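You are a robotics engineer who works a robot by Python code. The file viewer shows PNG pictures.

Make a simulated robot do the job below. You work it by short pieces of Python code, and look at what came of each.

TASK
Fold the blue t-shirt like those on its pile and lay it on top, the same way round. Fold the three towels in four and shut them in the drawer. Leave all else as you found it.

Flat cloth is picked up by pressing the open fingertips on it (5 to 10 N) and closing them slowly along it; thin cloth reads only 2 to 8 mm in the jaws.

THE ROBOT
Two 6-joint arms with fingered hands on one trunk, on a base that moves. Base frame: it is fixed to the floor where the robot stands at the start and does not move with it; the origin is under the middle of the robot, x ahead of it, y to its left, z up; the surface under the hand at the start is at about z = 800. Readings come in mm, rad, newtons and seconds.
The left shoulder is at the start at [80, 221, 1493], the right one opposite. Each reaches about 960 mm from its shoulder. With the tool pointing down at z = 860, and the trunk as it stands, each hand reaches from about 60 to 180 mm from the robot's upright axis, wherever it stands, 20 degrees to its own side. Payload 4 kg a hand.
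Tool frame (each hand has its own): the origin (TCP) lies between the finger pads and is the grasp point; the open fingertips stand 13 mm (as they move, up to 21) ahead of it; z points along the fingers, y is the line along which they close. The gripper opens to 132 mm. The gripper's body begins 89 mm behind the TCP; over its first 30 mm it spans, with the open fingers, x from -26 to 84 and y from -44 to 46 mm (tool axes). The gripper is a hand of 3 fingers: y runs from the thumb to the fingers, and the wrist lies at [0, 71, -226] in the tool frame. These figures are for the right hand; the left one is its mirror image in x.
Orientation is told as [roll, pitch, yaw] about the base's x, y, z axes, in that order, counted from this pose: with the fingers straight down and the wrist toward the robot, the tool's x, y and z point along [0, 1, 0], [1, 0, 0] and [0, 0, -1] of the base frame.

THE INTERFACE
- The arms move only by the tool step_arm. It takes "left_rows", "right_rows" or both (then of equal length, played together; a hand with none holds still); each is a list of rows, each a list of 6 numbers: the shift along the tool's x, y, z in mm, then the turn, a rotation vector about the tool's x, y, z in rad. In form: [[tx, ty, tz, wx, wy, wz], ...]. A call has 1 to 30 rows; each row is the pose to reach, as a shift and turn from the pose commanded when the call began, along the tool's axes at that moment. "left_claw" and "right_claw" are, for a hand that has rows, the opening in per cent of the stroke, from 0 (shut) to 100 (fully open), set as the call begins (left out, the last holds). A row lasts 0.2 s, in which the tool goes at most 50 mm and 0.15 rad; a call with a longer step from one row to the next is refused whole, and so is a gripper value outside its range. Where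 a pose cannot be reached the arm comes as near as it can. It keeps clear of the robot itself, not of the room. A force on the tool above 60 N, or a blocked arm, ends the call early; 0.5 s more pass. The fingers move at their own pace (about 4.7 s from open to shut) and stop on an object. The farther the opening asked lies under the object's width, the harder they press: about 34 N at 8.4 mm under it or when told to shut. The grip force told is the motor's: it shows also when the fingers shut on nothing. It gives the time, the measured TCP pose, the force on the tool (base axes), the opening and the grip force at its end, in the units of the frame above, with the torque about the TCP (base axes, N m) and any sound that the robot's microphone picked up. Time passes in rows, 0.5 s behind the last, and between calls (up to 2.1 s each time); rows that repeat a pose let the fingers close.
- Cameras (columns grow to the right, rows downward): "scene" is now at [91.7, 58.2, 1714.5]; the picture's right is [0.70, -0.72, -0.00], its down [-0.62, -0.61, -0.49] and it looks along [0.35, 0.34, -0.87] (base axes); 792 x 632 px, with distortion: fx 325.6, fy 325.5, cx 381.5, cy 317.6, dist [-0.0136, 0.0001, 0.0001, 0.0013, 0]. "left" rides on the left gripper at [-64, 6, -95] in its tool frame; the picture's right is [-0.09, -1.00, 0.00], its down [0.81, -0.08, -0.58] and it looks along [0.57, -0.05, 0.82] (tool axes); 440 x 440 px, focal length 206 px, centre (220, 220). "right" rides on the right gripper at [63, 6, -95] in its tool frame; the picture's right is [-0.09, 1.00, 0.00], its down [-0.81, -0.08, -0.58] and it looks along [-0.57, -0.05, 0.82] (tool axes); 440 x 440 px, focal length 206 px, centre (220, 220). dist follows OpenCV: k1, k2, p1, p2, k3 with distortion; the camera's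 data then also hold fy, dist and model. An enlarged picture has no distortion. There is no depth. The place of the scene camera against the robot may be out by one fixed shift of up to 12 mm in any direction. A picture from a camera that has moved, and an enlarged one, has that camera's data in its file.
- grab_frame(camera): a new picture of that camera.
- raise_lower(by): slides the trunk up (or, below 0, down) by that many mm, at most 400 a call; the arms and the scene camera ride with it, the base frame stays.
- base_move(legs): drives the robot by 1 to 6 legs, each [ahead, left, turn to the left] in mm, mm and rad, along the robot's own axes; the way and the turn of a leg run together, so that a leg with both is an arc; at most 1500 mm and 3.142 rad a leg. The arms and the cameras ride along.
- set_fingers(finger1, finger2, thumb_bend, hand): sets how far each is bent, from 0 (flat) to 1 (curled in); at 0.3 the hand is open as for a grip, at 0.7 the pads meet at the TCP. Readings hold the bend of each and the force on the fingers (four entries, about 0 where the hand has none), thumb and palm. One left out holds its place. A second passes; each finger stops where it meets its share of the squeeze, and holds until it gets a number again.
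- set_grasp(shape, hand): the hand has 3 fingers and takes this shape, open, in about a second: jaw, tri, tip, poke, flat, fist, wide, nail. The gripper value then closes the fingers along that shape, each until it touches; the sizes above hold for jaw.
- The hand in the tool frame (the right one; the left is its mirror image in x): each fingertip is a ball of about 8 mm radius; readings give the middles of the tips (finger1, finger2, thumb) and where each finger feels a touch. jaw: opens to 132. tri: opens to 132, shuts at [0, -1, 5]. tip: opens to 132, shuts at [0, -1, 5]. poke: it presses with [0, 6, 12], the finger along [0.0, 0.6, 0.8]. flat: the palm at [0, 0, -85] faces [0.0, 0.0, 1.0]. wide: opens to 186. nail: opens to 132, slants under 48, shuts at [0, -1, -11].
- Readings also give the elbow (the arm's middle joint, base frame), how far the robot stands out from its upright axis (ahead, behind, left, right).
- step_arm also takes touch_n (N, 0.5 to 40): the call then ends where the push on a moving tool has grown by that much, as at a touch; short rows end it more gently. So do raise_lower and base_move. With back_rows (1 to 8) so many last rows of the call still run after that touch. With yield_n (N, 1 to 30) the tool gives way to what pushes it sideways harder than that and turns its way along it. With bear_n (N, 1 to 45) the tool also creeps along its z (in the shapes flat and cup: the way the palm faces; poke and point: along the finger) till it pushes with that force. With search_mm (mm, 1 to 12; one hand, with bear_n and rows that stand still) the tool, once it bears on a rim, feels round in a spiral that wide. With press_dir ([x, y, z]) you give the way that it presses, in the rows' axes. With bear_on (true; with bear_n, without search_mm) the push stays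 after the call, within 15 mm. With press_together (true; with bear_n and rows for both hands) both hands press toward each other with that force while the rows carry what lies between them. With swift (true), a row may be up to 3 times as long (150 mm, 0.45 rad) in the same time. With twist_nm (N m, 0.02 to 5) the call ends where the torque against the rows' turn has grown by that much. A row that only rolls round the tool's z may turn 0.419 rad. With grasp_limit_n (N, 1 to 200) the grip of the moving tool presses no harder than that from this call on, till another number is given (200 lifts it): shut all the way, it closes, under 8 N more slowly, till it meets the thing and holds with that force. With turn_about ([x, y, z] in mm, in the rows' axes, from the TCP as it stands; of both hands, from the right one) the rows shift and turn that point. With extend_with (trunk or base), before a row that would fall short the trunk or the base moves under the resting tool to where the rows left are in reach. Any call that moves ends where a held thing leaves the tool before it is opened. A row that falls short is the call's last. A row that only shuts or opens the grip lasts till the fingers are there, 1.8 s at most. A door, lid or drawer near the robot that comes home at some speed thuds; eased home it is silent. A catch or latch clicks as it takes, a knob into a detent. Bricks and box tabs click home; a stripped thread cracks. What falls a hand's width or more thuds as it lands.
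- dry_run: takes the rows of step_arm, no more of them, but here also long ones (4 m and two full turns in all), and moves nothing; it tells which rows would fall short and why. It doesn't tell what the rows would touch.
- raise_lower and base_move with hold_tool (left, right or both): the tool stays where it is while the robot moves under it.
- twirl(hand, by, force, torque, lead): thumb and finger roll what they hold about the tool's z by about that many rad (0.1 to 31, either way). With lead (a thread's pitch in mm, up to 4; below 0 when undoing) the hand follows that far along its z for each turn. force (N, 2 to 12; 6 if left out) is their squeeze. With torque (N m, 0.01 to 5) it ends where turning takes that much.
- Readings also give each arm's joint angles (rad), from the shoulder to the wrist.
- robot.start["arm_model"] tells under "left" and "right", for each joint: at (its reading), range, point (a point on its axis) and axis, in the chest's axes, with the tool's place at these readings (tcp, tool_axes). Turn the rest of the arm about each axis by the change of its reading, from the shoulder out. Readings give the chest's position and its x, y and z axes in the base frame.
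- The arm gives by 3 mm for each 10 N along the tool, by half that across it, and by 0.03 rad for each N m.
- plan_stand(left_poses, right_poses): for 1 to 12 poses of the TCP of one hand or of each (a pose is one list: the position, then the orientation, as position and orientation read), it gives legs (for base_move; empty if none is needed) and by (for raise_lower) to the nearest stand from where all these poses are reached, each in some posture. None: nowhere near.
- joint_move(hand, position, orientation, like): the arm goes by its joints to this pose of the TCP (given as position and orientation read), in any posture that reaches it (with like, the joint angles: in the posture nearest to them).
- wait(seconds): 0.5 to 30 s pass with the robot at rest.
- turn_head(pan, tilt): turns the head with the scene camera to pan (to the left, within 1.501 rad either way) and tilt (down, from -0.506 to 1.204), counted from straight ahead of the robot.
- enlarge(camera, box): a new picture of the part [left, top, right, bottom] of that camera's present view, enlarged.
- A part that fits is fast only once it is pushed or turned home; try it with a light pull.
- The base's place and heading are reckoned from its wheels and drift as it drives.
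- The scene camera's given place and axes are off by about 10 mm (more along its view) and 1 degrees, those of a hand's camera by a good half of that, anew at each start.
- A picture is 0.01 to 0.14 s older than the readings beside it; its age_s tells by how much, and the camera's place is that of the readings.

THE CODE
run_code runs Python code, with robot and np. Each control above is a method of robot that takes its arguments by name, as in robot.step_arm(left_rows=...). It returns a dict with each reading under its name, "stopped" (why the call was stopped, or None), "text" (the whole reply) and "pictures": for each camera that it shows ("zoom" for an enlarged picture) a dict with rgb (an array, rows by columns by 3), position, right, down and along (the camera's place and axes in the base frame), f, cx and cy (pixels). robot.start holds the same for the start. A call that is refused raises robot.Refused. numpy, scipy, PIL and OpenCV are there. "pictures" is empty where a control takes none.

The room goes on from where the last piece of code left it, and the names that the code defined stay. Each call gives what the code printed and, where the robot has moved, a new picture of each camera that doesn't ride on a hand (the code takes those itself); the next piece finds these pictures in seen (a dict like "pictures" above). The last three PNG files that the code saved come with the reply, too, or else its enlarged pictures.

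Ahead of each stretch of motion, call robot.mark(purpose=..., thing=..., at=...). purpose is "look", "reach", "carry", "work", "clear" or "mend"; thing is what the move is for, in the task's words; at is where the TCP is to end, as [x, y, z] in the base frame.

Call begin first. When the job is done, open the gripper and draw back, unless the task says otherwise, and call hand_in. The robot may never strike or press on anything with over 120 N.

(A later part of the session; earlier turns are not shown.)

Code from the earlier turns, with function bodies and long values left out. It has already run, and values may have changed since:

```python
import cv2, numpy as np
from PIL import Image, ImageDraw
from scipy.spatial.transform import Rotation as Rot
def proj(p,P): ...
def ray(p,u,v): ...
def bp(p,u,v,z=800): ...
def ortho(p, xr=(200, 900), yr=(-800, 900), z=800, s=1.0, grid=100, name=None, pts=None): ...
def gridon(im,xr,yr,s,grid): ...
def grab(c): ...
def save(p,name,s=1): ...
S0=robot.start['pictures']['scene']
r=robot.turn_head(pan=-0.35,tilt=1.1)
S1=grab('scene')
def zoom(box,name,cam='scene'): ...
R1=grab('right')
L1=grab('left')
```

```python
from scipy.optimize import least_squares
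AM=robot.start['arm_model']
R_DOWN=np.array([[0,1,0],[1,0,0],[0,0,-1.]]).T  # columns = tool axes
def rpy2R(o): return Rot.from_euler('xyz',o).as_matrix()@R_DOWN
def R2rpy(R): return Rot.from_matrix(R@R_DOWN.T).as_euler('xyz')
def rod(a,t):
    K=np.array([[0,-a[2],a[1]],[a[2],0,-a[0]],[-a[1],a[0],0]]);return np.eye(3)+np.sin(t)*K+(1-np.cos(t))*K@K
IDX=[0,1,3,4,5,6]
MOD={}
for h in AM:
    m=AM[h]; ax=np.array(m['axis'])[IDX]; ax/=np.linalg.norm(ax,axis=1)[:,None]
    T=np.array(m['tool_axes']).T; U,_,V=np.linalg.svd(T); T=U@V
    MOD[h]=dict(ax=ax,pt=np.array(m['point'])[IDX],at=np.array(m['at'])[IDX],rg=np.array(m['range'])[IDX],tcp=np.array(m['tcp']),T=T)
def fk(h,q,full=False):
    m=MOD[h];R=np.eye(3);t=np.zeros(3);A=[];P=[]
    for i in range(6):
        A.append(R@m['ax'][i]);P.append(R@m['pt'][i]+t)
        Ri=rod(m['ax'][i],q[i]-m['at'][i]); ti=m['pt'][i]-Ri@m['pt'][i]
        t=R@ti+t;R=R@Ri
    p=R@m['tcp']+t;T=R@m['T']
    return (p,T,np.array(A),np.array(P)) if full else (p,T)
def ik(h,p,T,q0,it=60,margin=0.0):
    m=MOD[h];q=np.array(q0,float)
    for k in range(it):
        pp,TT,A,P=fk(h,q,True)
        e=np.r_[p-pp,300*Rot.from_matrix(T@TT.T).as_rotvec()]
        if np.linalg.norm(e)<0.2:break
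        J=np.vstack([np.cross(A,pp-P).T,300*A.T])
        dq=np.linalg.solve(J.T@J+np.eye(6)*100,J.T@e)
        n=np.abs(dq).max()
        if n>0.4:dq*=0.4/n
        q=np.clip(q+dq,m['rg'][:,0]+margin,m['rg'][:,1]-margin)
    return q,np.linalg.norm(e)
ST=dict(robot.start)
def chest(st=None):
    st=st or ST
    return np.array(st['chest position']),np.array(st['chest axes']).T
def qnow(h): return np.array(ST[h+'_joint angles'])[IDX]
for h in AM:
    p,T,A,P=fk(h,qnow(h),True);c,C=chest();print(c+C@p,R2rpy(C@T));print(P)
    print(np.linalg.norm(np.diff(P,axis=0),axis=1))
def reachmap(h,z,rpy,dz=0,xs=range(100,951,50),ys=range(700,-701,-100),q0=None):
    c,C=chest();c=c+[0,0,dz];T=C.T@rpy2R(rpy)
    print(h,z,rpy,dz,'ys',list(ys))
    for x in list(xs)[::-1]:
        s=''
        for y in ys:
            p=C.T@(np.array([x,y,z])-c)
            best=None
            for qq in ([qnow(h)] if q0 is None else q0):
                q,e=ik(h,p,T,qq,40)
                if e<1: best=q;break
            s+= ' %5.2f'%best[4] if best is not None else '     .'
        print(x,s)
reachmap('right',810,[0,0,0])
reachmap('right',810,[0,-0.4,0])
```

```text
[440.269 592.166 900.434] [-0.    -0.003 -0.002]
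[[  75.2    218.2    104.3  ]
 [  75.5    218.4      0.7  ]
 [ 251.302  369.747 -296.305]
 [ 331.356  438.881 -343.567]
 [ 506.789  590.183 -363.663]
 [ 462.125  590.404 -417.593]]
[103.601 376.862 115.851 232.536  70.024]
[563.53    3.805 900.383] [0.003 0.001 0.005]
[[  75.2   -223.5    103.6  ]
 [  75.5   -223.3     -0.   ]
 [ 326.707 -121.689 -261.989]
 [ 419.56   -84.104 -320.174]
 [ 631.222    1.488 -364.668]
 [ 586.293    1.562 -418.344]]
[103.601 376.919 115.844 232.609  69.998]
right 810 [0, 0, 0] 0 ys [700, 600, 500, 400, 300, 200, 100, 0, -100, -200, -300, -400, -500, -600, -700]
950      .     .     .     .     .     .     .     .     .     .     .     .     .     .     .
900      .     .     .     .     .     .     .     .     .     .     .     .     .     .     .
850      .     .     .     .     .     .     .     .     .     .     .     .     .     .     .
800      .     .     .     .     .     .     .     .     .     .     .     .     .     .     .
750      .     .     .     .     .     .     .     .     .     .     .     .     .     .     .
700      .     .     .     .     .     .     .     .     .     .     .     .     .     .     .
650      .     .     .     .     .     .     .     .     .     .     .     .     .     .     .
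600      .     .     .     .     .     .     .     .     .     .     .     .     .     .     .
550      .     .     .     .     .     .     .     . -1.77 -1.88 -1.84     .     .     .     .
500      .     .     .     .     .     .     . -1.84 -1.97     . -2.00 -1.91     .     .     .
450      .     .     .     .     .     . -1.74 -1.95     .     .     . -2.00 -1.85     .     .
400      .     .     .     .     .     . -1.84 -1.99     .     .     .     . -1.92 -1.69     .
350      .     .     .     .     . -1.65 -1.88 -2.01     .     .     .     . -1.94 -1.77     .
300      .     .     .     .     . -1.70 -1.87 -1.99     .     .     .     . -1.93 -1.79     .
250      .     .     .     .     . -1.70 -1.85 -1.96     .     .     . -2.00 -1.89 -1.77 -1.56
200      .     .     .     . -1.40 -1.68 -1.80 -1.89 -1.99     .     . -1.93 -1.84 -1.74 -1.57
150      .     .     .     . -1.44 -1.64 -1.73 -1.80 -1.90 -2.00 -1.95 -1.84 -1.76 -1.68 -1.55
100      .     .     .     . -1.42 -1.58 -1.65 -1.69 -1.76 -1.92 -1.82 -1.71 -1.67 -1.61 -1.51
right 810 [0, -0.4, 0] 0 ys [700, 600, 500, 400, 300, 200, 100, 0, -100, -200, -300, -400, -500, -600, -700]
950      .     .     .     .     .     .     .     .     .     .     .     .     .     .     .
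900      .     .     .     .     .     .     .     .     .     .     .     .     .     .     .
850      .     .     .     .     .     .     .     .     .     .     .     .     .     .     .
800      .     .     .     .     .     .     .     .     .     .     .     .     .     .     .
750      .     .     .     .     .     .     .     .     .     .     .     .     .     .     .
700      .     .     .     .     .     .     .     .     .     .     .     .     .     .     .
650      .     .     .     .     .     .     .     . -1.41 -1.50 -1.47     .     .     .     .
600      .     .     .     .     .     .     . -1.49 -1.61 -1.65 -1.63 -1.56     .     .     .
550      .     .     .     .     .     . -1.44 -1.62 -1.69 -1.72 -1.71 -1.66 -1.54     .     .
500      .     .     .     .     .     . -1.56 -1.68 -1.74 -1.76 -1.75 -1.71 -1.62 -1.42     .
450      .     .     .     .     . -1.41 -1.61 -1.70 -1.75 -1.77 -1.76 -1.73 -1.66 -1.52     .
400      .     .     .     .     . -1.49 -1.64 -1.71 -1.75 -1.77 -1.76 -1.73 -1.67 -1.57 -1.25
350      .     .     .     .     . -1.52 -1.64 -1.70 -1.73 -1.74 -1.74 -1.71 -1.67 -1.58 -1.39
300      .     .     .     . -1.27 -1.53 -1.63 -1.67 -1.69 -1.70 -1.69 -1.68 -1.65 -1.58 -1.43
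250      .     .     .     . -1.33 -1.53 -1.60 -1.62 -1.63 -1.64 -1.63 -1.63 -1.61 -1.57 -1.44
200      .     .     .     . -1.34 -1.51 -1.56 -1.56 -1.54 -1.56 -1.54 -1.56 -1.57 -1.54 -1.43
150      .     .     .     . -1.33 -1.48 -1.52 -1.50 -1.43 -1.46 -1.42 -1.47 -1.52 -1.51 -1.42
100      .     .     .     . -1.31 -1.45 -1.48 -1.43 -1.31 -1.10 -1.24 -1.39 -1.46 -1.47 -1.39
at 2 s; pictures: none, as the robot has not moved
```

```python
import time
def ik_all(h,p,T):
    # analytic-ish: wrist centre then numeric polish for both wrist branches
    m=MOD[h]
    w0=m['pt'][4]; off=m['T'].T@(w0-m['tcp'])
    w=p+T@off
    sh=m['pt'][1]; d=w-sh
    L1=np.linalg.norm(m['pt'][2]-sh);L2=np.linalg.norm(w0-m['pt'][2])
    D=np.linalg.norm(d)
    if D>L1+L2-1: return []
    d0=w0-sh
    yaw=np.arctan2(d[1],d[0])-np.arctan2(d0[1],d0[0]); yaw=(yaw+np.pi)%(2*np.pi)-np.pi
    q=m['at'].copy(); q[0]+=yaw*np.sign(m['ax'][0][2])
    def ang(D): 
        return np.arccos(np.clip((D*D-L1*L1-L2*L2)/(2*L1*L2),-1,1)), np.arccos(np.clip((D*D+L1*L1-L2*L2)/(2*L1*D),-1,1))
    e,a=ang(D);e0,a0=ang(np.linalg.norm(d0))
    el=np.arcsin(d[2]/D);el0=np.arcsin(d0[2]/np.linalg.norm(d0))
    q[1]+=(el-a)-(el0-a0); q[2]+=e-e0
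    R=np.eye(3)
    for i in range(3):R=R@rod(m['ax'][i],q[i]-m['at'][i])
    W=R.T@T@m['T'].T   # = R4 R5 R6
    a4,a5,a6=m['ax'][3:]
    v=W@a6
    out=[]
    c0=np.arctan2(a5@np.cross(a4,a6),a4@a6)
    for sg in (1,-1):
        t5=sg*np.arccos(np.clip(a4@v,-1,1))-c0
        u=rod(a5,t5)@a6
        up=u-a4*(a4@u);vp=v-a4*(a4@v)
        t4=np.arctan2(a4@np.cross(up,vp),up@vp)
        R6=(rod(a4,t4)@rod(a5,t5)).T@W
        t6=Rot.from_matrix(R6).as_rotvec()@a6
        qq=q.copy();qq[3:]=(m['at'][3:]+[t4,t5,t6]+np.pi)%(2*np.pi)-np.pi
        out.append(qq)
    return out
def marg(h,q): rg=MOD[h]['rg'];return np.minimum(q-rg[:,0],rg[:,1]-q).min()
for h in AM:
    p,T=fk(h,qnow(h)+0.1);print(qnow(h)+0.1,ik_all(h,p,T))
def reachmap(h,z,rpy,dz=0,xs=range(150,951,50),ys=range(300,-801,-100)):
    c=np.array([0,0,1492.+dz]);T=rpy2R(rpy)
    L=[f'{h} z{z} {rpy} dz{dz}'.ljust(40)]
    for x in list(xs)[::-1]:
        s=''
        for y in ys:
            sol=ik_all(h,np.array([x,y,z])-c,T)
            ok=[marg(h,q)>0.03 for q in sol]
            s+=' '+('. ' if not sol else ('P' if ok[0] else '-')+('N' if ok[1] else '-'))
        L.append(f'{x:3d} '+s)
    return L
for dz in (0,-150,-300):
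    Ls=[reachmap('right',810,[0,0,yw],dz) for yw in (0,1.57,-1.57,3.14)]
    for row in zip(*Ls): print(' | '.join(row))
```

```text
.  .  . 
650  .  .  .  .  .  .  .  .  .  .  .  .  | 650  .  .  .  .  .  .  .  .  .  .  .  .  | 650  .  .  .  .  .  .  .  .  .  .  .  .  | 650  .  .  .  PN -N -- -N PN .  .  .  . 
600  .  .  .  .  .  .  .  .  .  .  .  .  | 600  .  .  .  .  .  PN PN PN .  .  .  .  | 600  .  .  .  PN PN PN PN .  .  .  .  .  | 600  .  .  .  PN -N -- -N PN PN .  .  . 
550  .  .  .  .  .  -N -N .  .  .  .  .  | 550  .  .  .  .  PN PN PN PN PN .  .  .  | 550  .  .  PN PN PN PN PN PN .  .  .  .  | 550  .  .  PN PN -N -- -N PN PN PN .  . 
500  .  .  .  -N -N -- -- -N .  .  .  .  | 500  .  .  .  PN PN PN PN PN PN PN .  .  | 500  .  PN PN PN PN PN PN PN PN .  .  .  | 500  .  PN PN PN -N -- -N PN PN PN .  . 
450  .  .  PN PN -- -- -- -- PN .  .  .  | 450  .  .  PN PN PN PN PN PN PN PN PN .  | 450  .  PN PN PN PN PN PN PN PN .  .  .  | 450  .  PN PN PN PN -- -N PN PN PN .  . 
400  .  .  PN -- -- -- -- -- PN PN .  .  | 400  .  .  PN PN PN PN PN PN PN PN PN .  | 400  PN PN PN PN PN PN PN PN PN PN .  .  | 400  .  PN PN PN PN -- -N PN PN PN PN . 
350  .  PN PN -- -- -- -- -- PN PN .  .  | 350  .  .  PN PN PN PN PN PN PN PN PN .  | 350  PN PN PN PN PN PN PN PN PN PN .  .  | 350  .  PN PN PN PN -N PN PN PN PN PN . 
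300  .  PN PN -- -- -- -- -- PN PN .  .  | 300  .  -N -- -- PN PN PN PN PN PN PN PN | 300  PN PN PN PN PN PN PN PN -- PN .  .  | 300  PN PN PN PN PN -N PN PN PN PN PN . 
250  .  PN PN PN -- -- -- -- PN PN PN .  | 250  .  -N -- -- PN PN PN PN PN PN PN PN | 250  PN PN PN PN PN PN PN -- -- -- .  .  | 250  PN PN PN PN PN -N PN PN PN PN PN . 
200  .  PN PN PN -- -- -- PN PN PN PN .  | 200  .  -N -- -- -- PN PN PN PN PN -N -N | 200  -N -N PN PN PN PN PN -- -- -- .  .  | 200  PN PN PN PN PN PN PN PN PN PN PN . 
150  PN PN PN PN PN -- PN PN PN PN PN .  | 150  .  -- -- -- -- PN PN PN PN -N -N -N | 150  -N -N -N PN PN PN PN -- -- -- -N .  | 150  PN PN PN PN PN PN PN PN PN PN PN . 
right z810 [0, 0, 0] dz-150              | right z810 [0, 0, 1.57] dz-150           | right z810 [0, 0, -1.57] dz-150          | right z810 [0, 0, 3.14] dz-150          
950  .  .  .  .  .  .  .  .  .  .  .  .  | 950  .  .  .  .  .  .  .  .  .  .  .  .  | 950  .  .  .  .  .  .  .  .  .  .  .  .  | 950  .  .  .  .  .  .  .  .  .  .  .  . 
900  .  .  .  .  .  .  .  .  .  .  .  .  | 900  .  .  .  .  .  .  .  .  .  .  .  .  | 900  .  .  .  .  .  .  .  .  .  .  .  .  | 900  .  .  .  .  .  .  .  .  .  .  .  . 
850  .  .  .  .  .  .  .  .  .  .  .  .  | 850  .  .  .  .  .  .  .  .  .  .  .  .  | 850  .  .  .  .  .  .  .  .  .  .  .  .  | 850  .  .  .  .  .  .  .  .  .  .  .  . 
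800  .  .  .  .  .  .  .  .  .  .  .  .  | 800  .  .  .  .  .  .  .  .  .  .  .  .  | 800  .  .  .  .  .  .  .  .  .  .  .  .  | 800  .  .  .  .  .  .  .  .  .  .  .  . 
750  .  .  .  .  .  .  .  .  .  .  .  .  | 750  .  .  .  .  .  .  .  .  .  .  .  .  | 750  .  .  .  .  .  .  .  .  .  .  .  .  | 750  .  .  .  PN -N -- -- -N .  .  .  . 
700  .  .  .  .  .  .  .  .  .  .  .  .  | 700  .  .  .  .  .  PN PN PN .  .  .  .  | 700  .  .  .  PN PN PN PN .  .  .  .  .  | 700  .  .  PN -N -N -- -- -N PN .  .  . 
650  .  .  .  .  .  -- -- .  .  .  .  .  | 650  .  .  .  PN PN PN PN PN PN PN .  .  | 650  .  .  PN PN PN PN PN PN .  .  .  .  | 650  .  .  PN -N -N -- -- -N PN PN .  . 
600  .  .  .  -- -- -- -- -- .  .  .  .  | 600  .  .  .  PN PN PN PN PN PN PN .  .  | 600  .  PN PN PN PN PN PN PN PN .  .  .  | 600  .  PN PN PN -N -- -N -N PN PN .  . 
550  .  .  -- -- -- -- -- -- -- .  .  .  | 550  .  .  PN -- PN PN PN PN PN PN PN .  | 550  .  PN PN PN PN PN PN -- -- .  .  .  | 550  .  PN PN PN -N -- -N -N PN PN PN . 
500  .  PN -- -- -- -- -- -- -- -- .  .  | 500  .  PN -- -- -- PN PN PN PN PN PN .  | 500  PN PN PN PN PN PN -- -- -- -- .  .  | 500  PN PN PN PN -N -- -N -N PN PN PN . 
450  .  -- -- -- -- -- -- -- -- -- .  .  | 450  .  -- -- -- -- PN PN PN PN PN PN PN | 450  PN PN PN PN PN PN -- -- -- -- .  .  | 450  PN PN PN PN -N -- -N PN PN PN PN . 
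400  .  -- -- -- -- -- -- -- -- -- PN .  | 400  .  -- -- -- -- -- PN PN PN PN PN PN | 400  PN PN PN PN PN PN -- -- -- -- -- .  | 400  PN PN PN PN -N -- -N PN PN PN PN PN
350  PN -- -- -- -- -- -- -- -- -- -- .  | 350  .  -- -- -- -- -- PN PN PN PN PN PN | 350  PN PN PN PN PN PN -- -- -- -- -- .  | 350  PN PN PN PN PN -- -N PN PN PN PN PN
300  PN -- -- -- -- -- -- -- -- -- -- PN | 300  -- -- -- -- -- -- PN PN PN PN PN -N | 300  PN PN PN PN PN PN -- -- -- -- -- .  | 300  PN PN PN PN PN -N PN PN PN PN PN PN
250  PN -- -- -- -- -- -- -- -- -- -- PN | 250  -- -- -- -- -- -- PN PN PN PN -N -N | 250  -N -N PN PN PN PN -- -- -- -- -- .  | 250  PN PN PN PN PN -N PN PN PN PN PN PN
200  PN -- -- -- -- -- -- -- -- -- PN PN | 200  -- -- -- -- -- -- PN PN PN -N -N -N | 200  -N -N -N PN PN PN -- -- -- -- -- .  | 200  PN PN PN PN PN PN PN PN PN PN PN PN
150  PN -- -- -- -- -- -- -- -- -- PN PN | 150  -- -- -- -- -- -- PN PN -N -N -N -- | 150  -N -N -N PN PN PN -- -- -- -- -- .  | 150  PN PN PN PN PN PN PN PN PN PN PN PN
right z810 [0, 0, 0] dz-300              | right z810 [0, 0, 1.57] dz-300           | right z810 [0, 0, -1.57] dz-300          | right z810 [0, 0, 3.14] dz-300          
950  .  .  .  .  .  .  .  .  .  .  .  .  | 950  .  .  .  .  .  .  .  .  .  .  .  .  | 950  .  .  .  .  .  .  .  .  .  .  .  .  | 950  .  .  .  .  .  .  .  .  .  .  .  . 
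900  .  .  .  .  .  .  .  .  .  .  .  .  | 900  .  .  .  .  .  .  .  .  .  .  .  .  | 900  .  .  .  .  .  .  .  .  .  .  .  .  | 900  .  .  .  .  .  .  .  .  .  .  .  . 
850  .  .  .  .  .  .  .  .  .  .  .  .  | 850  .  .  .  .  .  .  .  .  .  .  .  .  | 850  .  .  .  .  .  .  .  .  .  .  .  .  | 850  .  .  .  .  .  .  .  .  .  .  .  . 
800  .  .  .  .  .  .  .  .  .  .  .  .  | 800  .  .  .  .  .  .  .  .  .  .  .  .  | 800  .  .  .  .  .  .  .  .  .  .  .  .  | 800  .  .  .  -N -N -- -- -N .  .  .  . 
750  .  .  .  .  .  .  .  .  .  .  .  .  | 750  .  .  .  .  PN PN PN PN .  .  .  .  | 750  .  .  .  PN PN PN PN .  .  .  .  .  | 750  .  .  PN -N -N -- -- -N -N .  .  . 
700  .  .  .  .  .  -- -- .  .  .  .  .  | 700  .  .  .  PN PN PN PN PN PN PN .  .  | 700  .  .  PN PN PN PN PN PN .  .  .  .  | 700  .  PN PN -N -N -- -- -N -N PN .  . 
650  .  .  .  -- -- -- -- -- -- .  .  .  | 650  .  .  PN -- -- -- PN PN PN PN .  .  | 650  .  PN PN PN PN -- -- -- -- .  .  .  | 650  .  PN PN -N -N -- -- -N PN PN PN . 
600  .  .  -- -- -- -- -- -- -- .  .  .  | 600  .  .  -- -- -- -- -- PN PN PN PN .  | 600  PN PN PN PN PN -- -- -- -- -- .  .  | 600  PN PN PN -N -N -- -- -N PN PN PN . 
550  .  -- -- -- -- -- -- -- -- -- .  .  | 550  .  -- -- -- -- -- -- PN PN PN PN PN | 550  PN PN PN PN -- -- -- -- -- -- .  .  | 550  PN PN PN PN -N -- -- -N PN PN PN . 
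500  .  -- -- -- -- -- -- -- -- -- -- .  | 500  .  -- -- -- -- -- -- PN PN PN PN PN | 500  PN PN PN PN -- -- -- -- -- -- -- .  | 500  PN PN PN PN -N -- -- -N PN PN PN PN
450  -- -- -- -- -- -- -- -- -- -- -- .  | 450  -- -- -- -- -- -- -- PN PN PN PN PN | 450  PN PN PN PN -- -- -- -- -- -- -- .  | 450  PN PN PN PN -N -- -N PN PN PN PN PN
400  -- -- -- -- -- -- -- -- -- -- -- PN | 400  -- -- -- -- -- -- -- -- PN PN PN PN | 400  PN PN PN PN -- -- -- -- -- -- -- .  | 400  PN PN PN PN -N -- -N PN PN PN PN PN
350  -- -- -- -- -- -- -- -- -- -- -- -- | 350  -- -- -- -- -- -- -- PN PN PN PN PN | 350  PN PN PN PN -- -- -- -- -- -- -- .  | 350  PN PN PN PN -- -- -- PN PN PN PN PN
300  -- -- -- -- -- -- -- -- -- -- -- -- | 300  -- -- -- -- -- -- -- PN PN PN PN -N | 300  -N PN PN PN -- -- -- -- -- -- -- -- | 300  PN PN PN PN -- -- -- -- PN PN PN PN
250  -- -- -- -- -- -- -- -- -- -- -- -- | 250  -- -- -- -- -- -- -- -- PN PN -N -N | 250  -N -N PN -- -- -- -- -- -- -- -- -- | 250  PN PN -- PN -- -- -- -- PN PN PN PN
200  -- -- -- -- -- -- -- -- -- -- -- -- | 200  -- -- -- -- -- -- -- -- -- -N -N -N | 200  -N -N -N -- -- -- -- -- -- -- -- -- | 200  PN -- -- -- -- -- -- -- -- -- -- PN
150  -- -- -- -- -- -- -- -- -- -- -- -- | 150  -- -- -- -- -- -- -- -- -- -- -- -- | 150  -- -- -N -- -- -- -- -- -- -- -- -- | 150  -- -- -- -- -- -- -- -- -- -- -- PN
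at 2 s; pictures: none, as the robot has not moved
```

```python
def crops(p,pts,name,r=20,s=6,cols=6,marks=True):
    tiles=[]
    for i,(u,v) in enumerate(pts):
        M=np.array([[1/s,0,u-r],[0,1/s,v-r]])
        t=cv2.warpAffine(p['rgb'],M,(2*r*s,2*r*s),flags=cv2.INTER_CUBIC|cv2.WARP_INVERSE_MAP)
        c=r*s
        if marks:
            for a,b in (((c-14,c),(c-5,c)),((c+5,c),(c+14,c)),((c,c-14),(c,c-5)),((c,c+5),(c,c+14))): cv2.line(t,a,b,(255,0,0),1)
        cv2.putText(t,f'{i}:{u:.1f},{v:.1f}',(2,12),0,0.45,(255,255,0),1,cv2.LINE_AA);tiles.append(t)
    while len(tiles)%cols: tiles.append(np.zeros_like(tiles[0]))
    im=np.vstack([np.hstack(tiles[i:i+cols]) for i in range(0,len(tiles),cols)])
    if name: Image.fromarray(im).save(name)
    return im
def tips(h,st=None):
    st=st or ST
    return np.array(st[h+'_position'])+np.array(st[h+'_fingertips'])@rpy2R(st[h+'_orientation']).T
a=[(453,240),(474,271),(463,277),(367,271),(510,489),(370,409),(374,394),(312,403),(381,248),(685,421),(454,19),(437,150)]
b=[(158,298),(203,300),(201,315),(113,405),(391,393),(259,482),(248,468),(215,550),(100,375),(410,246),(333,2),(346,143)]
print(proj(S0,tips('right')),proj(S1,tips('right')),proj(S1,tips('left')))
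a+=[tuple(x) for x in proj(S0,tips('right'))];b+=[tuple(x) for x in proj(S1,tips('right'))]+[tuple(x) for x in proj(S1,tips('left'))]
crops(S0,a,'a.png',r=16);crops(S1,b,'b.png',r=16)
im=np.vstack([crops(R1,proj(R1,tips('right')),None,r=40,s=4,cols=3),crops(L1,proj(L1,tips('left')),None,r=40,s=4,cols=3)]);Image.fromarray(im).save('c.png')
```

```text
[[531.981 347.429]
 [539.379 353.275]
 [505.242 388.27 ]] [[304.681 294.814]
 [312.718 292.679]
 [322.265 337.364]] [[ 99.377 401.302]
 [ 90.031 404.435]
 [ 92.906 463.476]]
at 2 s; pictures: a.png, b.png, c.png
```

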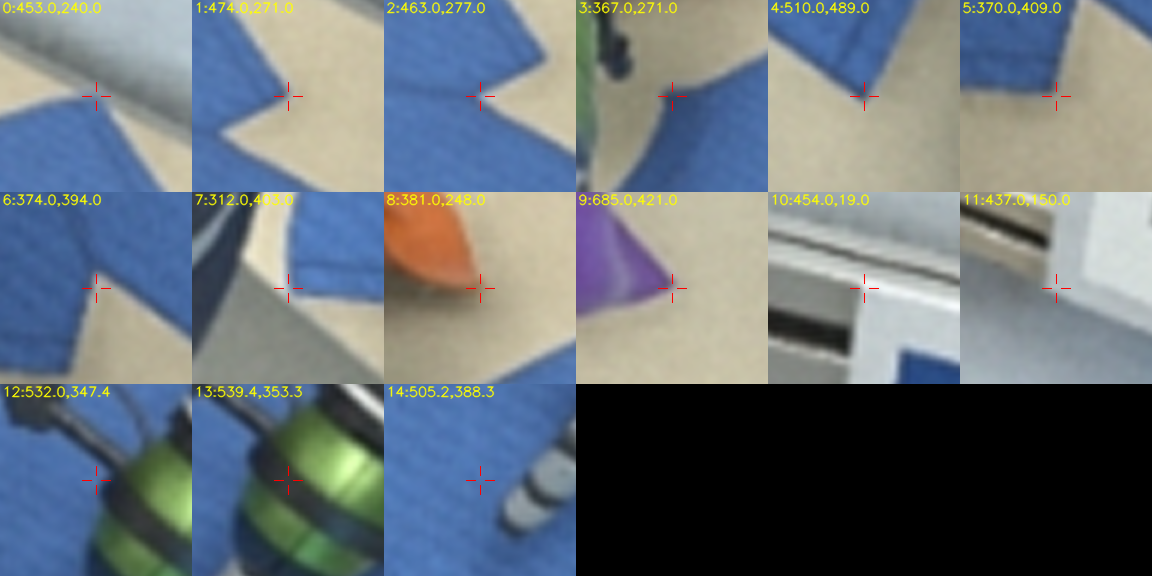

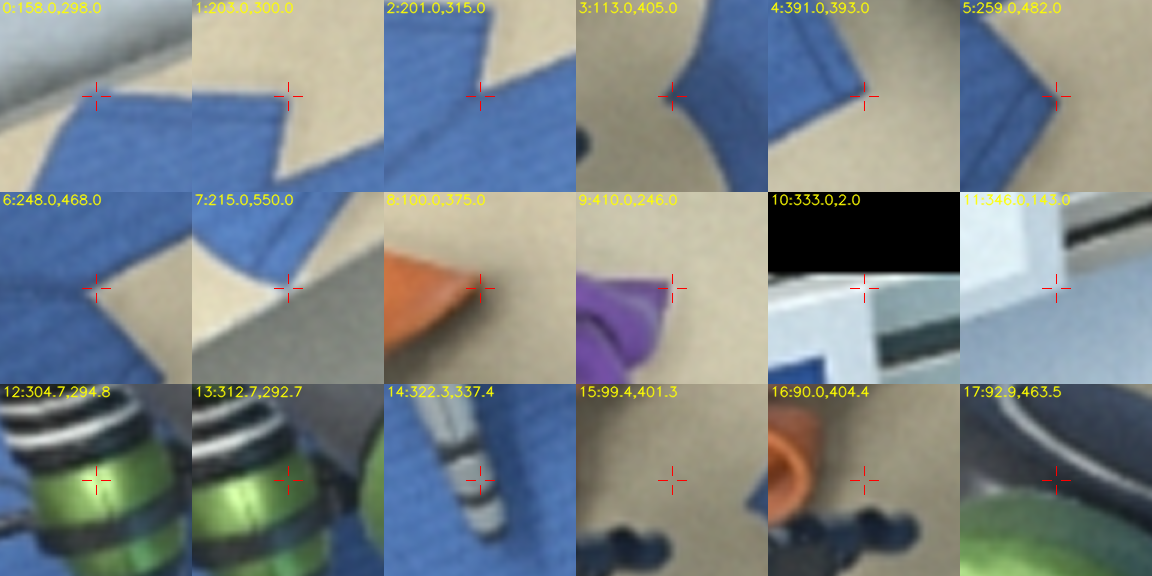

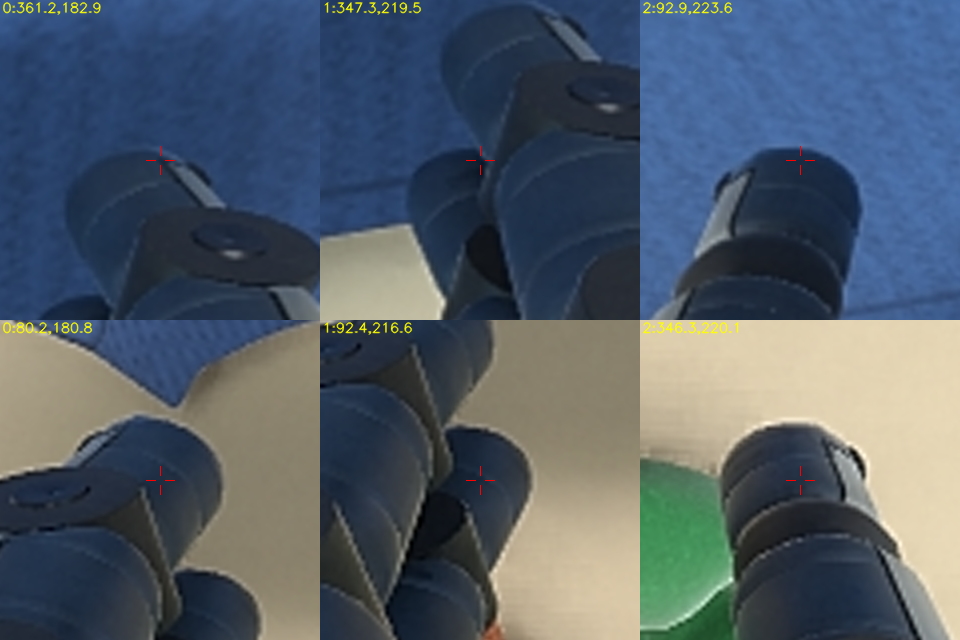

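```python
CAL=dict(scene=np.zeros(6),left=np.zeros(6),right=np.zeros(6),shift=np.zeros(3))
def corr(p,cam,ref=None,cal=None):
    cal=cal or CAL; ref=ref or p
    Rr=np.array([ref['right'],ref['down'],ref['along']]).T
    C=Rot.from_rotvec(Rr@cal[cam][3:]).as_matrix()
    q=dict(p); q['position']=np.array(p['position'])+Rr@cal[cam][:3]+(cal['shift'] if cam=='scene' else 0)
    for k in ('right','down','along'): q[k]=C@np.array(p[k])
    return q
tR=tips('right');tL=tips('left')
# (picture,cam,uv,point id or xyz,sigma)
OBS=[]
A={0:(454,240.3),1:(474,271),2:(462.7,276.8),3:(366,270.7),4:(510.3,489.5),5:(369.3,408.5),6:(374.2,390.5),7:(313,404),8:(381,248),9:(685,421)}
B={0:(157.5,297.7),1:(203,300),2:(201,315),3:(111.5,405),4:(391.3,393),5:(259.2,482),6:(246.7,468.2),7:(215,549.3),8:(100,375),9:(409.7,244.8)}
for k in A:
    if k in (8,9):continue
    OBS+=[(S0,'scene',A[k],f's{k}',0.5),(S1,'scene',B[k],f's{k}',0.5)]
OBS+=[(S0,'scene',(510.5,393.8),tR[2],0.7),(S1,'scene',(323.5,344.8),tR[2],0.7),(S1,'scene',(95.7,412.9),tL[0],0.8)]
OBS+=[(L1,'left',(84.5,162),'s3',1),(L1,'left',(81,180),tL[0],2),(L1,'left',(344,220),tL[2],2),(R1,'right',(355,194),tR[0],2),(R1,'right',(92,234),tR[2],2)]
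TZ=[800,6]
def solve(verbose=True):
    ids=sorted({o[3] for o in OBS if isinstance(o[3],str)})
    x0=np.r_[np.zeros(21),800.]
    for i in ids:
        o=[o for o in OBS if isinstance(o[3],str) and o[3]==i][0]; x0=np.r_[x0,bp(o[0],*o[2])[:2]]
    def un(x): return dict(scene=x[:6]*[1,1,1,.001,.001,.001],left=x[6:12]*[1,1,1,.001,.001,.001],right=x[12:18]*[1,1,1,.001,.001,.001],shift=x[18:21])
    def res(x):
        cal=un(x);r=[]
        for o in OBS:
            p,cam,uv,P,s=o[:5]; ref=o[5] if len(o)>5 else None
            if isinstance(P,str): j=22+2*ids.index(P);P=[x[j],x[j+1],x[21]+1]
            r+=list((proj(corr(p,cam,ref,cal),P)-uv)/s)
        r+=list(x[:21]/[8,8,12,15,15,15,4,4,5,8,8,8,4,4,5,8,8,8,6,6,6]);r.append((x[21]-TZ[0])/TZ[1])
        return np.array(r)
    s=least_squares(res,x0,loss='soft_l1');CAL.update(un(s.x))
    if verbose: print(CAL,s.x[21]);print(np.round(s.fun,1))
    return {i:s.x[22+2*j:24+2*j] for j,i in enumerate(ids)}
PTS=solve();print(PTS)
ortho(corr(S1,'scene'),s=0.8,yr=(-900,800),xr=(100,1000),name='o1.png')
ortho(corr(S0,'scene'),s=0.8,yr=(-700,1100),xr=(100,1000),name='o0.png')
```

```text
{'scene': array([-2.834,  5.634, 11.299,  0.028, -0.005,  0.011]), 'left': array([ 0.485,  0.39 , -1.313, -0.   , -0.   , -0.002]), 'right': array([ 1.601, -5.5  , -1.949,  0.002,  0.001,  0.002]), 'shift': array([ 0.251, -3.237, -3.772])} 800.3305983356781
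[-0.7  0.2  0.2 -0.6  0.5 -0.4 -0.   0.7 -0.4  1.3 -0.4 -1.  -0.1 -1.   0.6  0.5 -1.   0.3  0.2 -1.3  0.7 -0.8  0.3  0.9  0.3  0.8 -0.7 -0.1 -0.1  0.   0.
 -0.   0.6  0.1 -0.6  0.4  0.2 -0.1 -0.1  0.   0.1  0.1  0.1 -0.2  0.1  0.1 -0.  -0.3 -0.4  0.7  0.9  1.8 -0.3  0.8  0.1  0.1 -0.3 -0.  -0.  -0.2  0.4 -1.4
 -0.4  0.2  0.1  0.2  0.  -0.5 -0.6  0.1]
{'s0': array([893.717, 472.257]), 's1': array([827.992, 331.944]), 's2': array([776.287, 344.059]), 's3': array([569.67 , 608.881]), 's4': array([ 331.433, -130.349]), 's5': array([236.295, 257.16 ]), 's6': array([279.966, 281.991]), 's7': array([135.107, 378.968])}
at 2 s; pictures: o1.png, o0.png
```

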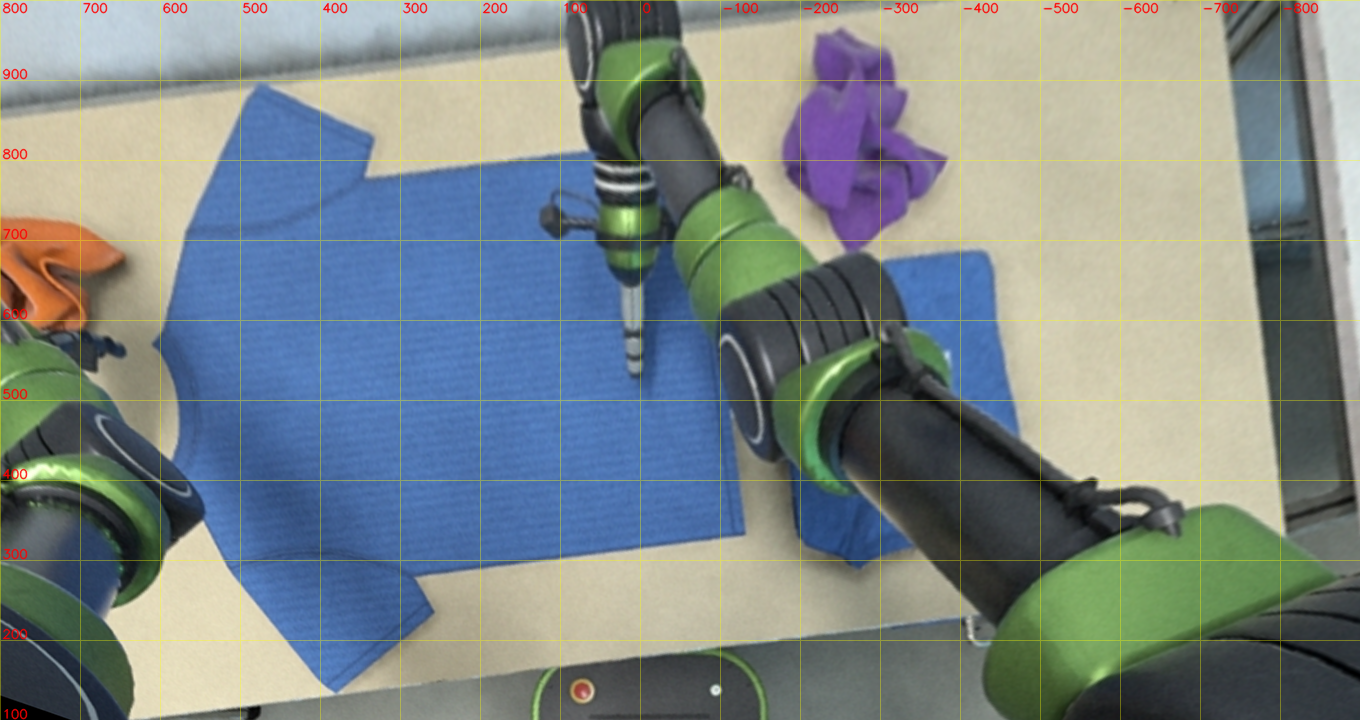

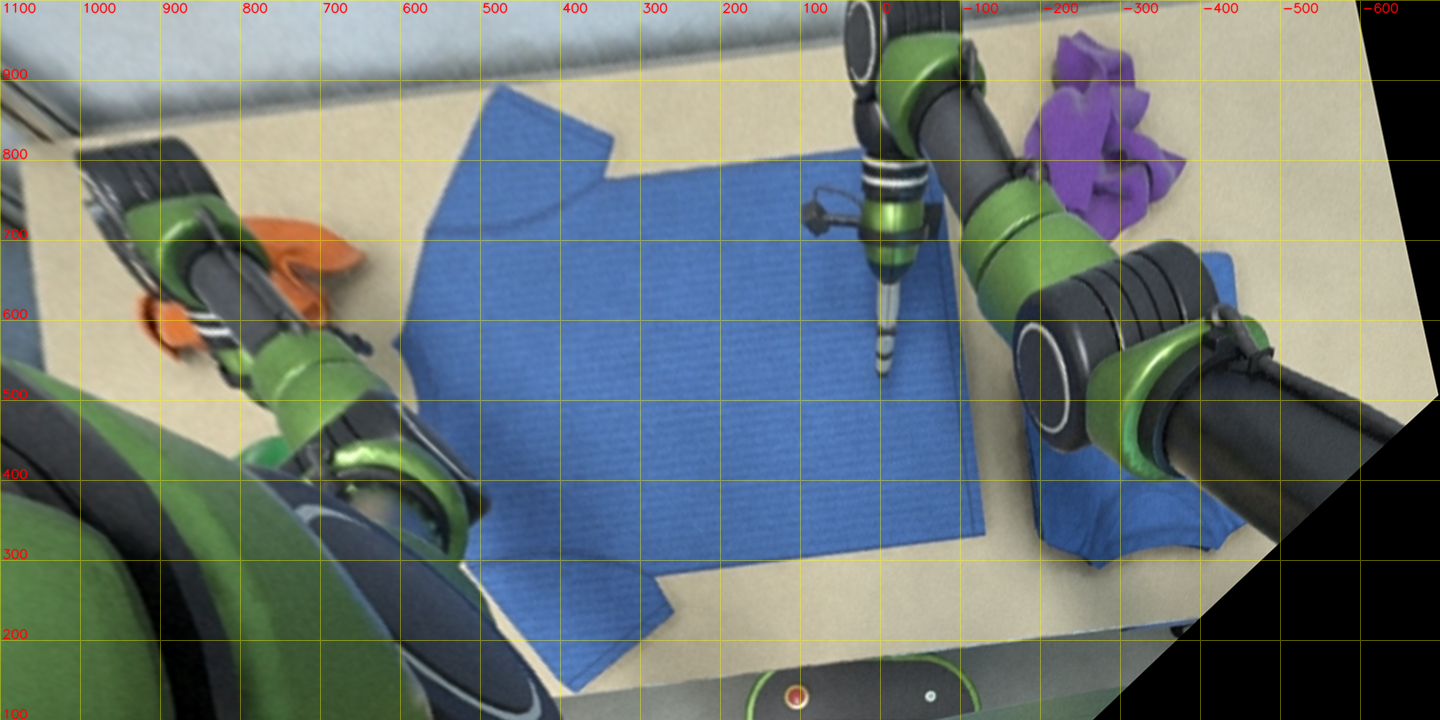

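```python
TH=0.12; TO=np.zeros(3)   # table frame: heading and origin in the base frame
def Rz(a): return Rot.from_euler('z',a).as_matrix()
def T2W(P): return np.asarray(P,float)@Rz(TH).T+TO
def W2T(P): return (np.asarray(P,float)-TO)@Rz(TH)
def pT(p):
    q=dict(p);q['position']=W2T(p['position'])
    for k in('right','down','along'):q[k]=np.array(p[k])@Rz(TH)
    return q
def cam(c): return pT(corr(grab(c),c))
def zcam(c,box):
    ref=grab(c);p=robot.enlarge(camera=c,box=[int(b) for b in box])['pictures']['zoom']
    return pT(corr(p,c,ref))
def mosaic(xr,yr,z=800,s=1.0,grid=50,name=None,n=(2,3),c='scene',pts=None):
    ref=grab(c);full=pT(corr(ref,c));H,W=ref['rgb'].shape[:2]
    out=ortho(full,xr,yr,z,s,0)
    xs=np.arange(xr[1],xr[0],-1/s);ys=np.arange(yr[1],yr[0],-1/s)
    X,Y=np.meshgrid(xs,ys,indexing='ij');P=np.stack([X,Y,np.full_like(X,z)],-1)
    uv0=proj(full,P)
    for ri in np.array_split(np.arange(len(xs)),n[0]):
        for ci in np.array_split(np.arange(len(ys)),n[1]):
            sl=(slice(ri[0],ri[-1]+1),slice(ci[0],ci[-1]+1));u=uv0[sl].reshape(-1,2)
            lo=np.maximum(u.min(0)-6,0);hi=np.minimum(u.max(0)+6,[W,H])
            if (hi-lo).min()<16: continue
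            zp=pT(corr(robot.enlarge(camera=c,box=[int(v) for v in(*lo,*hi)])['pictures']['zoom'],c,ref))
            uv=proj(zp,P[sl]).astype(np.float32);h,w=zp['rgb'].shape[:2]
            t=cv2.remap(zp['rgb'],uv[...,0],uv[...,1],cv2.INTER_LINEAR)
            ok=(uv[...,0]>0)&(uv[...,0]<w-1)&(uv[...,1]>0)&(uv[...,1]<h-1)
            g=np.median(out[sl][ok].astype(float).mean(1)/(t[ok].astype(float).mean(1)+1e-3)) if ok.any() else 1
            out[sl][ok]=np.clip(t[ok]*g,0,255)
    im=gridon(out,xr,yr,s,grid) if grid else out.copy()
    if pts is not None:
        for q in pts: cv2.circle(im,(int((yr[1]-q[1])*s),int((xr[1]-q[0])*s)),3,(255,0,0),-1)
    if name: Image.fromarray(im).save(name)
    return out
def ori(psi,tilt=0,tdir=0):
    # psi: heading of tool y (deg, table frame); tilt: fingers lean toward heading tdir by tilt deg
    a=np.radians(tdir);ax=np.array([np.sin(a),-np.cos(a),0])
    return rod(ax,np.radians(tilt))@Rz(np.radians(psi))@R_DOWN
def check(h,poses,stand,dz,show=True):
    c=np.array([stand[0],stand[1],1492.+dz]);C=Rz(stand[2] if len(stand)>2 else 0);Q=[]
    for p,T in poses:
        sol=ik_all(h,C.T@(np.array(p)-c),C.T@T)
        if not sol: 
            if show:print(h,np.round(p),'out of reach')
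            Q.append(None);continue
        q=sol[1];P=fk(h,q,True)[3];Q.append(q)
        if show:print(h,np.round(p),np.round(q,2),'m %.2f'%marg(h,q),'elbow',np.round(c+C@P[2]),'wrist',np.round(c+C@P[4]))
    return Q
def arc(p0,p1,H,n,z0=None):
    p0=np.array(p0,float);p1=np.array(p1,float)
    return [p0+(p1-p0)*(1-np.cos(t))/2+[0,0,H*np.sin(t)] for t in np.linspace(0,np.pi,n+1)]
for h,ps,T in (('left',[[195,358,815]]+arc([75,358,830],[549,358,820],170,4),ori(165)),('right',[[330,-155,815]]+arc([210,-155,830],[414,-155,820],75,4),ori(-160))):
    check(h,[(p,T) for p in ps],(-150,100),-150)
for h,ps,T in (('left',arc([809,358,815],[335,358,820],170,4),ori(170)),('right',arc([677,-155,815],[467,-155,820],75,4),ori(-170))):
    check(h,[(p,T) for p in ps],(80,100),-150)
mosaic((100,1000),(-560,760),s=1.0,name='a.png',n=(2,4));
```

```text
left [195 358 815] [ 0.28 -0.46  2.29  0.36 -1.23  2.58] m 0.28 elbow [-200.  282.  989.] wrist [ 127.  377. 1041.]
left [ 75. 358. 830.] [ 0.62 -0.81  2.49  0.55 -1.24  2.2 ] m 0.08 elbow [-273.  176. 1056.] wrist [   7.  376. 1056.]
left [144. 358. 949.] [ 0.37 -0.45  2.7   0.39 -1.65  2.67] m -0.13 elbow [-194.  273.  988.] wrist [  76.  376. 1174.]
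left [312. 358. 995.] [ 0.18  0.12  2.36  0.29 -1.82  2.87] m 0.14 elbow [  7. 334. 975.] wrist [ 244.  377. 1221.]
left [480. 358. 942.] [ 0.12  0.4   1.74  0.24 -1.49  2.82] m 0.18 elbow [ 106.  340. 1013.] wrist [ 411.  377. 1167.]
left [549. 358. 820.] [ 0.1   0.5   1.21  0.27 -1.07  2.73] m 0.28 elbow [ 139.  341. 1033.] wrist [ 481.  377. 1046.]
right [ 330 -155  815] [ 0.16 -0.09  1.99  0.33 -1.29  2.64] m 0.37 elbow [ -68. -124.  965.] wrist [ 263. -179. 1040.]
right [ 210. -155.  830.] [ 0.25 -0.4   2.3   0.38 -1.31  2.55] m 0.27 elbow [-182.  -95.  982.] wrist [ 143. -179. 1055.]
right [ 240. -155.  882.] [ 0.22 -0.27  2.36  0.35 -1.48  2.65] m 0.21 elbow [-135. -109.  970.] wrist [ 173. -179. 1107.]
right [ 312. -155.  900.] [ 0.17 -0.05  2.21  0.32 -1.54  2.71] m 0.29 elbow [ -55. -126.  966.] wrist [ 245. -179. 1125.]
right [ 384. -155.  874.] [ 0.14  0.1   1.96  0.31 -1.43  2.71] m 0.30 elbow [   1. -133.  973.] wrist [ 318. -179. 1100.]
right [ 414. -155.  820.] [ 0.13  0.13  1.75  0.32 -1.26  2.66] m 0.34 elbow [  13. -134.  976.] wrist [ 347. -179. 1045.]
left [809. 358. 815.] [ 0.09  0.59  1.04  0.21 -0.97  2.82] m 0.18 elbow [ 397.  340. 1054.] wrist [ 739.  371. 1041.]
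left [740. 358. 936.] [ 0.1   0.46  1.63  0.18 -1.41  2.9 ] m 0.10 elbow [ 356.  339. 1024.] wrist [ 670.  371. 1162.]
left [572. 358. 988.] [ 0.15  0.16  2.27  0.21 -1.75  2.93] m 0.07 elbow [253. 333. 979.] wrist [ 502.  371. 1213.]
left [404. 358. 939.] [ 0.28 -0.38  2.63  0.29 -1.6   2.79] m -0.06 elbow [ 56. 290. 980.] wrist [ 335.  370. 1165.]
left [335. 358. 820.] [ 0.44 -0.74  2.43  0.42 -1.14  2.46] m 0.13 elbow [ -46.  223. 1038.] wrist [ 265.  370. 1046.]
right [ 677. -155.  815.] [ 0.1   0.2   1.64  0.19 -1.18  2.86] m 0.14 elbow [ 269. -134.  983.] wrist [ 607. -167. 1040.]
right [ 646. -155.  869.] [ 0.1   0.16  1.86  0.18 -1.35  2.88] m 0.12 elbow [ 254. -133.  978.] wrist [ 576. -167. 1094.]
right [ 572. -155.  892.] [ 0.13  0.    2.13  0.19 -1.46  2.89] m 0.12 elbow [ 195. -128.  967.] wrist [ 502. -167. 1118.]
right [ 498. -155.  872.] [ 0.16 -0.22  2.28  0.21 -1.4   2.84] m 0.16 elbow [ 114. -116.  968.] wrist [ 428. -167. 1098.]
right [ 467. -155.  820.] [ 0.18 -0.35  2.23  0.24 -1.23  2.78] m 0.22 elbow [  66. -106.  976.] wrist [ 397. -167. 1045.]
at 2 s; pictures: a.png
```

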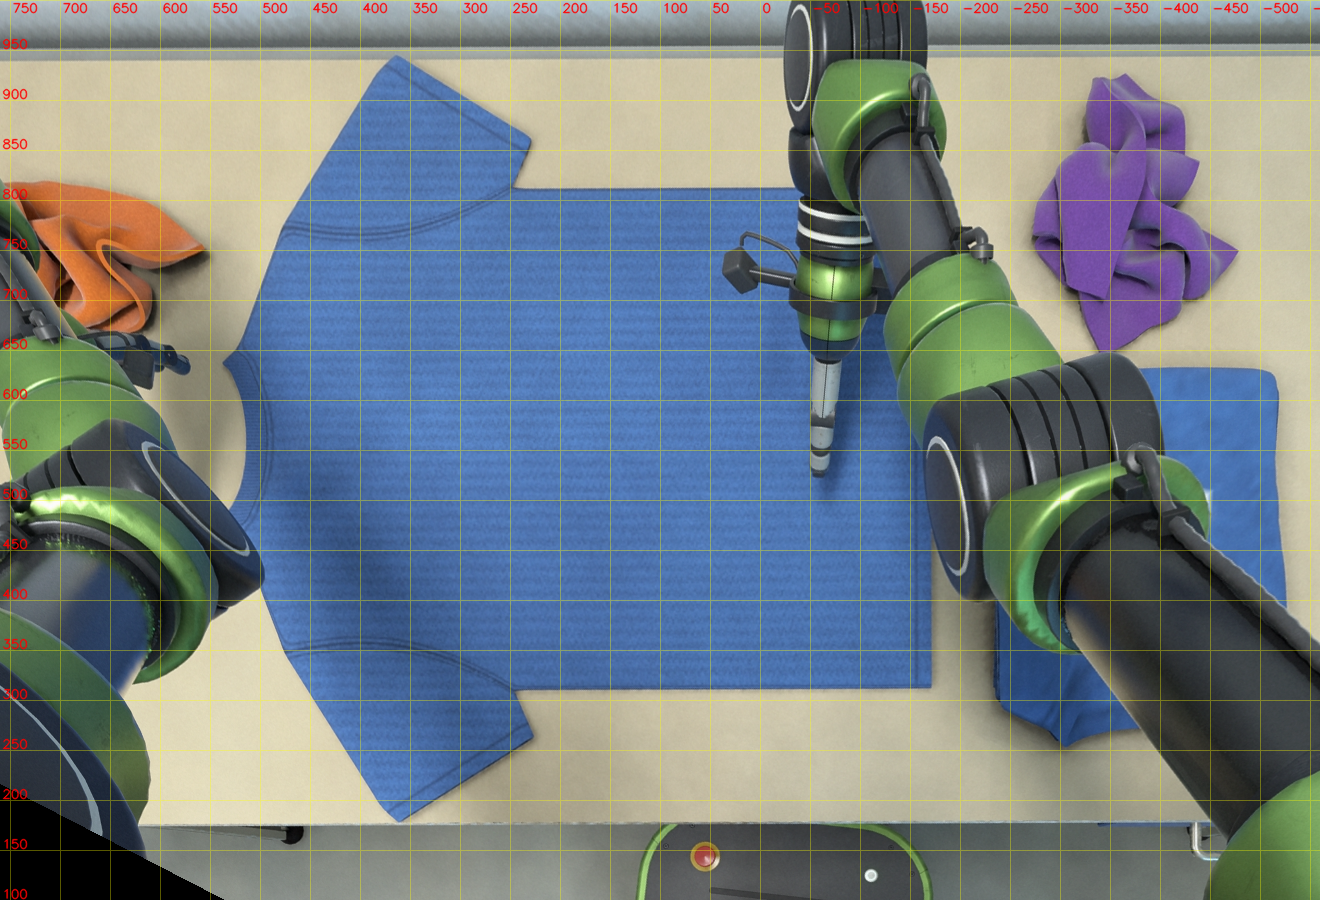

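```python
from scipy.spatial.transform import Slerp
CMD={}
def sync(h=None):
    for k in ([h] if h else ['left','right']): CMD[k]=(np.array(ST[k+'_position'],float),rpy2R(ST[k+'_orientation']))
sync()
def upd(r,quiet=False):
    ST.update({k:v for k,v in r.items() if k!='pictures'})
    if not quiet: brief(r)
    return r
def brief(r=None):
    s=f"t={ST['clock']} stopped={ST['stopped']}"
    for h in('left','right'):
        s+=f"\n  {h} p={np.round(W2T(ST[h+'_position']),1).tolist()} F={ST[h+'_ft_force']} w={ST[h+'_grip_width']} g={ST[h+'_gripper_force']} ff={ST[h+'_finger forces']} q={np.round(qnow(h),2).tolist()}"
    print(s)
    if r is not None:
        ex=[l for l in r['text'].split('\n') if not l.startswith(('left_','right_','clock','trunk travel','robot x','stands out','chest','head pan'))]
        if ex: print('  TEXT:',' | '.join(ex))
def cur(h): p,T=CMD[h]; return W2T(p),Rz(TH).T@T
def meas(h): return W2T(ST[h+'_position']),Rz(TH).T@rpy2R(ST[h+'_orientation'])
def rows_of(h,poses):
    p0,T0=cur(h)
    return [[float(v) for v in np.r_[T0.T@(np.array(p)-p0),Rot.from_matrix(T0.T@T).as_rotvec()]] for p,T in poses]
def run(left=None,right=None,lc=None,rc=None,dry=False,quiet=False,**kw):
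    P={k:list(v) for k,v in(('left',left),('right',right)) if v is not None}
    n=max(len(v) for v in P.values())
    for v in P.values(): v+=[v[-1]]*(n-len(v))
    nch=int(np.ceil(n/30));ch=np.array_split(np.arange(n),nch)
    for ci,ix in enumerate(ch):
        a={h+'_rows':rows_of(h,[v[i] for i in ix]) for h,v in P.items()}
        if dry:
            print(robot.dry_run(**a)['text']);return
        if ci==0:
            if lc is not None:a['left_claw']=lc
            if rc is not None:a['right_claw']=rc
        r=robot.step_arm(**a,**kw);upd(r,True)
        for h,v in P.items():
            p,T=v[ix[-1]];pm,Tm=meas(h)
            err=np.linalg.norm(pm-p);er=np.linalg.norm(Rot.from_matrix(Tm.T@T).as_rotvec())
            if r['stopped'] or 'bear_n' in kw or 'yield_n' in kw or err>6 or er>0.05:
                sync(h)
                if not r['stopped'] and 'bear_n' not in kw: print('  off target',h,round(err,1),round(er,3))
            else: CMD[h]=(T2W(p),Rz(TH)@T)
        if r['stopped']:break
    if not quiet:brief(r)
    return r
def stand():
    x,y,a=ST['robot x, y, heading'];p=W2T([x,y,0]);return np.array([p[0],p[1],a-TH])
def chestT():
    c,C=chest();return W2T(c),Rz(TH).T@C
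def ikT(h,p,T,br=1):
    c,C=chestT();s=ik_all(h,C.T@(np.array(p)-c),C.T@T);return s[br] if s else None
def fkT(h,q):
    c,C=chestT();p,T=fk(h,q);return c+C@p,C@T
def ease(n): 
    t=np.arange(1,n+1)/n; return 0.6*t+0.4*(1-np.cos(np.pi*t))/2
def jpath(h,p,T,n,lift=0):
    p0,T0=cur(h);q0=ikT(h,p0,T0);q1=ikT(h,p,T);out=[]
    for t in ease(n):
        pp,TT=fkT(h,q0+(q1-q0)*t);out.append((pp+[0,0,lift*np.sin(np.pi*t)],TT))
    out[-1]=(np.array(p,float),T);return out
def steps(h,poses):
    P=[cur(h)]+list(poses)
    return max(np.linalg.norm(a[0]-b[0]) for a,b in zip(P,P[1:])),max(np.linalg.norm(Rot.from_matrix(a[1].T@b[1]).as_rotvec()) for a,b in zip(P,P[1:]))
def audit(h,poses):
    ms=[];el=[]
    c,C=chestT()
    for p,T in poses:
        q=ikT(h,p,T)
        ms.append(-9 if q is None else marg(h,q)); el.append(0 if q is None else (c+C@fk(h,q,True)[3][2])[2])
    print(h,'n',len(poses),'steps',np.round(steps(h,poses),3),'min margin %.2f at %d'%(min(ms),np.argmin(ms)),'min z %.0f'%min(p[2] for p,T in poses),'elbow z %.0f'%min(el))
    return min(ms)
def mark(purpose,thing,at): robot.mark(purpose=purpose,thing=thing,at=[float(v) for v in T2W(at)])
def goto_base(X,Y,a=0,**kw):
    s=stand();d=Rz(s[2]).T@np.array([X-s[0],Y-s[1],0]);da=a-s[2]
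    # a leg with a turn is an arc: undo the chord's rotation
    if abs(da)>1e-4: d=Rz(-da/2)@d*(da/2)/np.sin(da/2)
    r=upd(robot.base_move(legs=[[float(d[0]),float(d[1]),float(da)]],**kw));sync();print('  stand',stand());return r
def trunk(by,**kw):
    r=upd(robot.raise_lower(by=float(by),**kw));sync();return r
def rel2now(p,T,st,dz):
    # pose that will be (p,T) once the robot stands at st with the trunk moved by dz
    s=stand();R=Rz(s[2]-st[2]);q=R@(np.array(p,float)-[st[0],st[1],dz])+[s[0],s[1],0];return q,R@T
st=(-180,100,0)
pl=jpath('left',*rel2now([200,357,880],ori(165),st,-100),30,lift=20)
pr=jpath('right',*rel2now([335,-153,880],ori(-160),st,-100),30,lift=20)
audit('left',pl);audit('right',pr)
print(np.array([p for p,T in pl])[::3],np.array([p for p,T in pr])[::3])
run(pl,pr,dry=True)
```

```text
left n 30 steps [21.046  0.134] min margin 0.04 at 0 min z 894 elbow z 1116
right n 30 steps [14.944  0.121] min margin 0.02 at 0 min z 898 elbow z 1118
[[516.643 535.676 895.65 ]
 [536.288 532.533 894.066]
 [552.412 524.949 900.18 ]
 [558.086 510.022 913.454]
 [548.827 485.103 928.869]
 [526.071 448.682 940.346]
 [496.54  401.257 946.034]
 [467.597 346.217 949.769]
 [443.344 289.728 956.959]
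 [424.541 238.736 969.632]] [[ 567.56   -71.345  898.421]
 [ 580.835 -103.608  899.14 ]
 [ 589.852 -143.348  903.502]
 [ 590.419 -186.888  911.418]
 [ 580.662 -228.715  921.357]
 [ 562.405 -263.378  931.456]
 [ 540.362 -287.782  940.93 ]
 [ 519.555 -302.157  950.394]
 [ 503.034 -309.087  960.803]
 [ 491.427 -311.674  972.18 ]]
every row is in reach
left fingertips at the last pose, as now bent (base frame): [[317.0, 288.0, 976.0], [311.0, 264.0, 976.0], [458.0, 237.0, 977.0]]
right fingertips at the last pose, as now bent (base frame): [[453.0, -290.0, 976.0], [445.0, -268.0, 976.0], [589.0, -228.0, 977.0]]
at 2 s; pictures: scene
```

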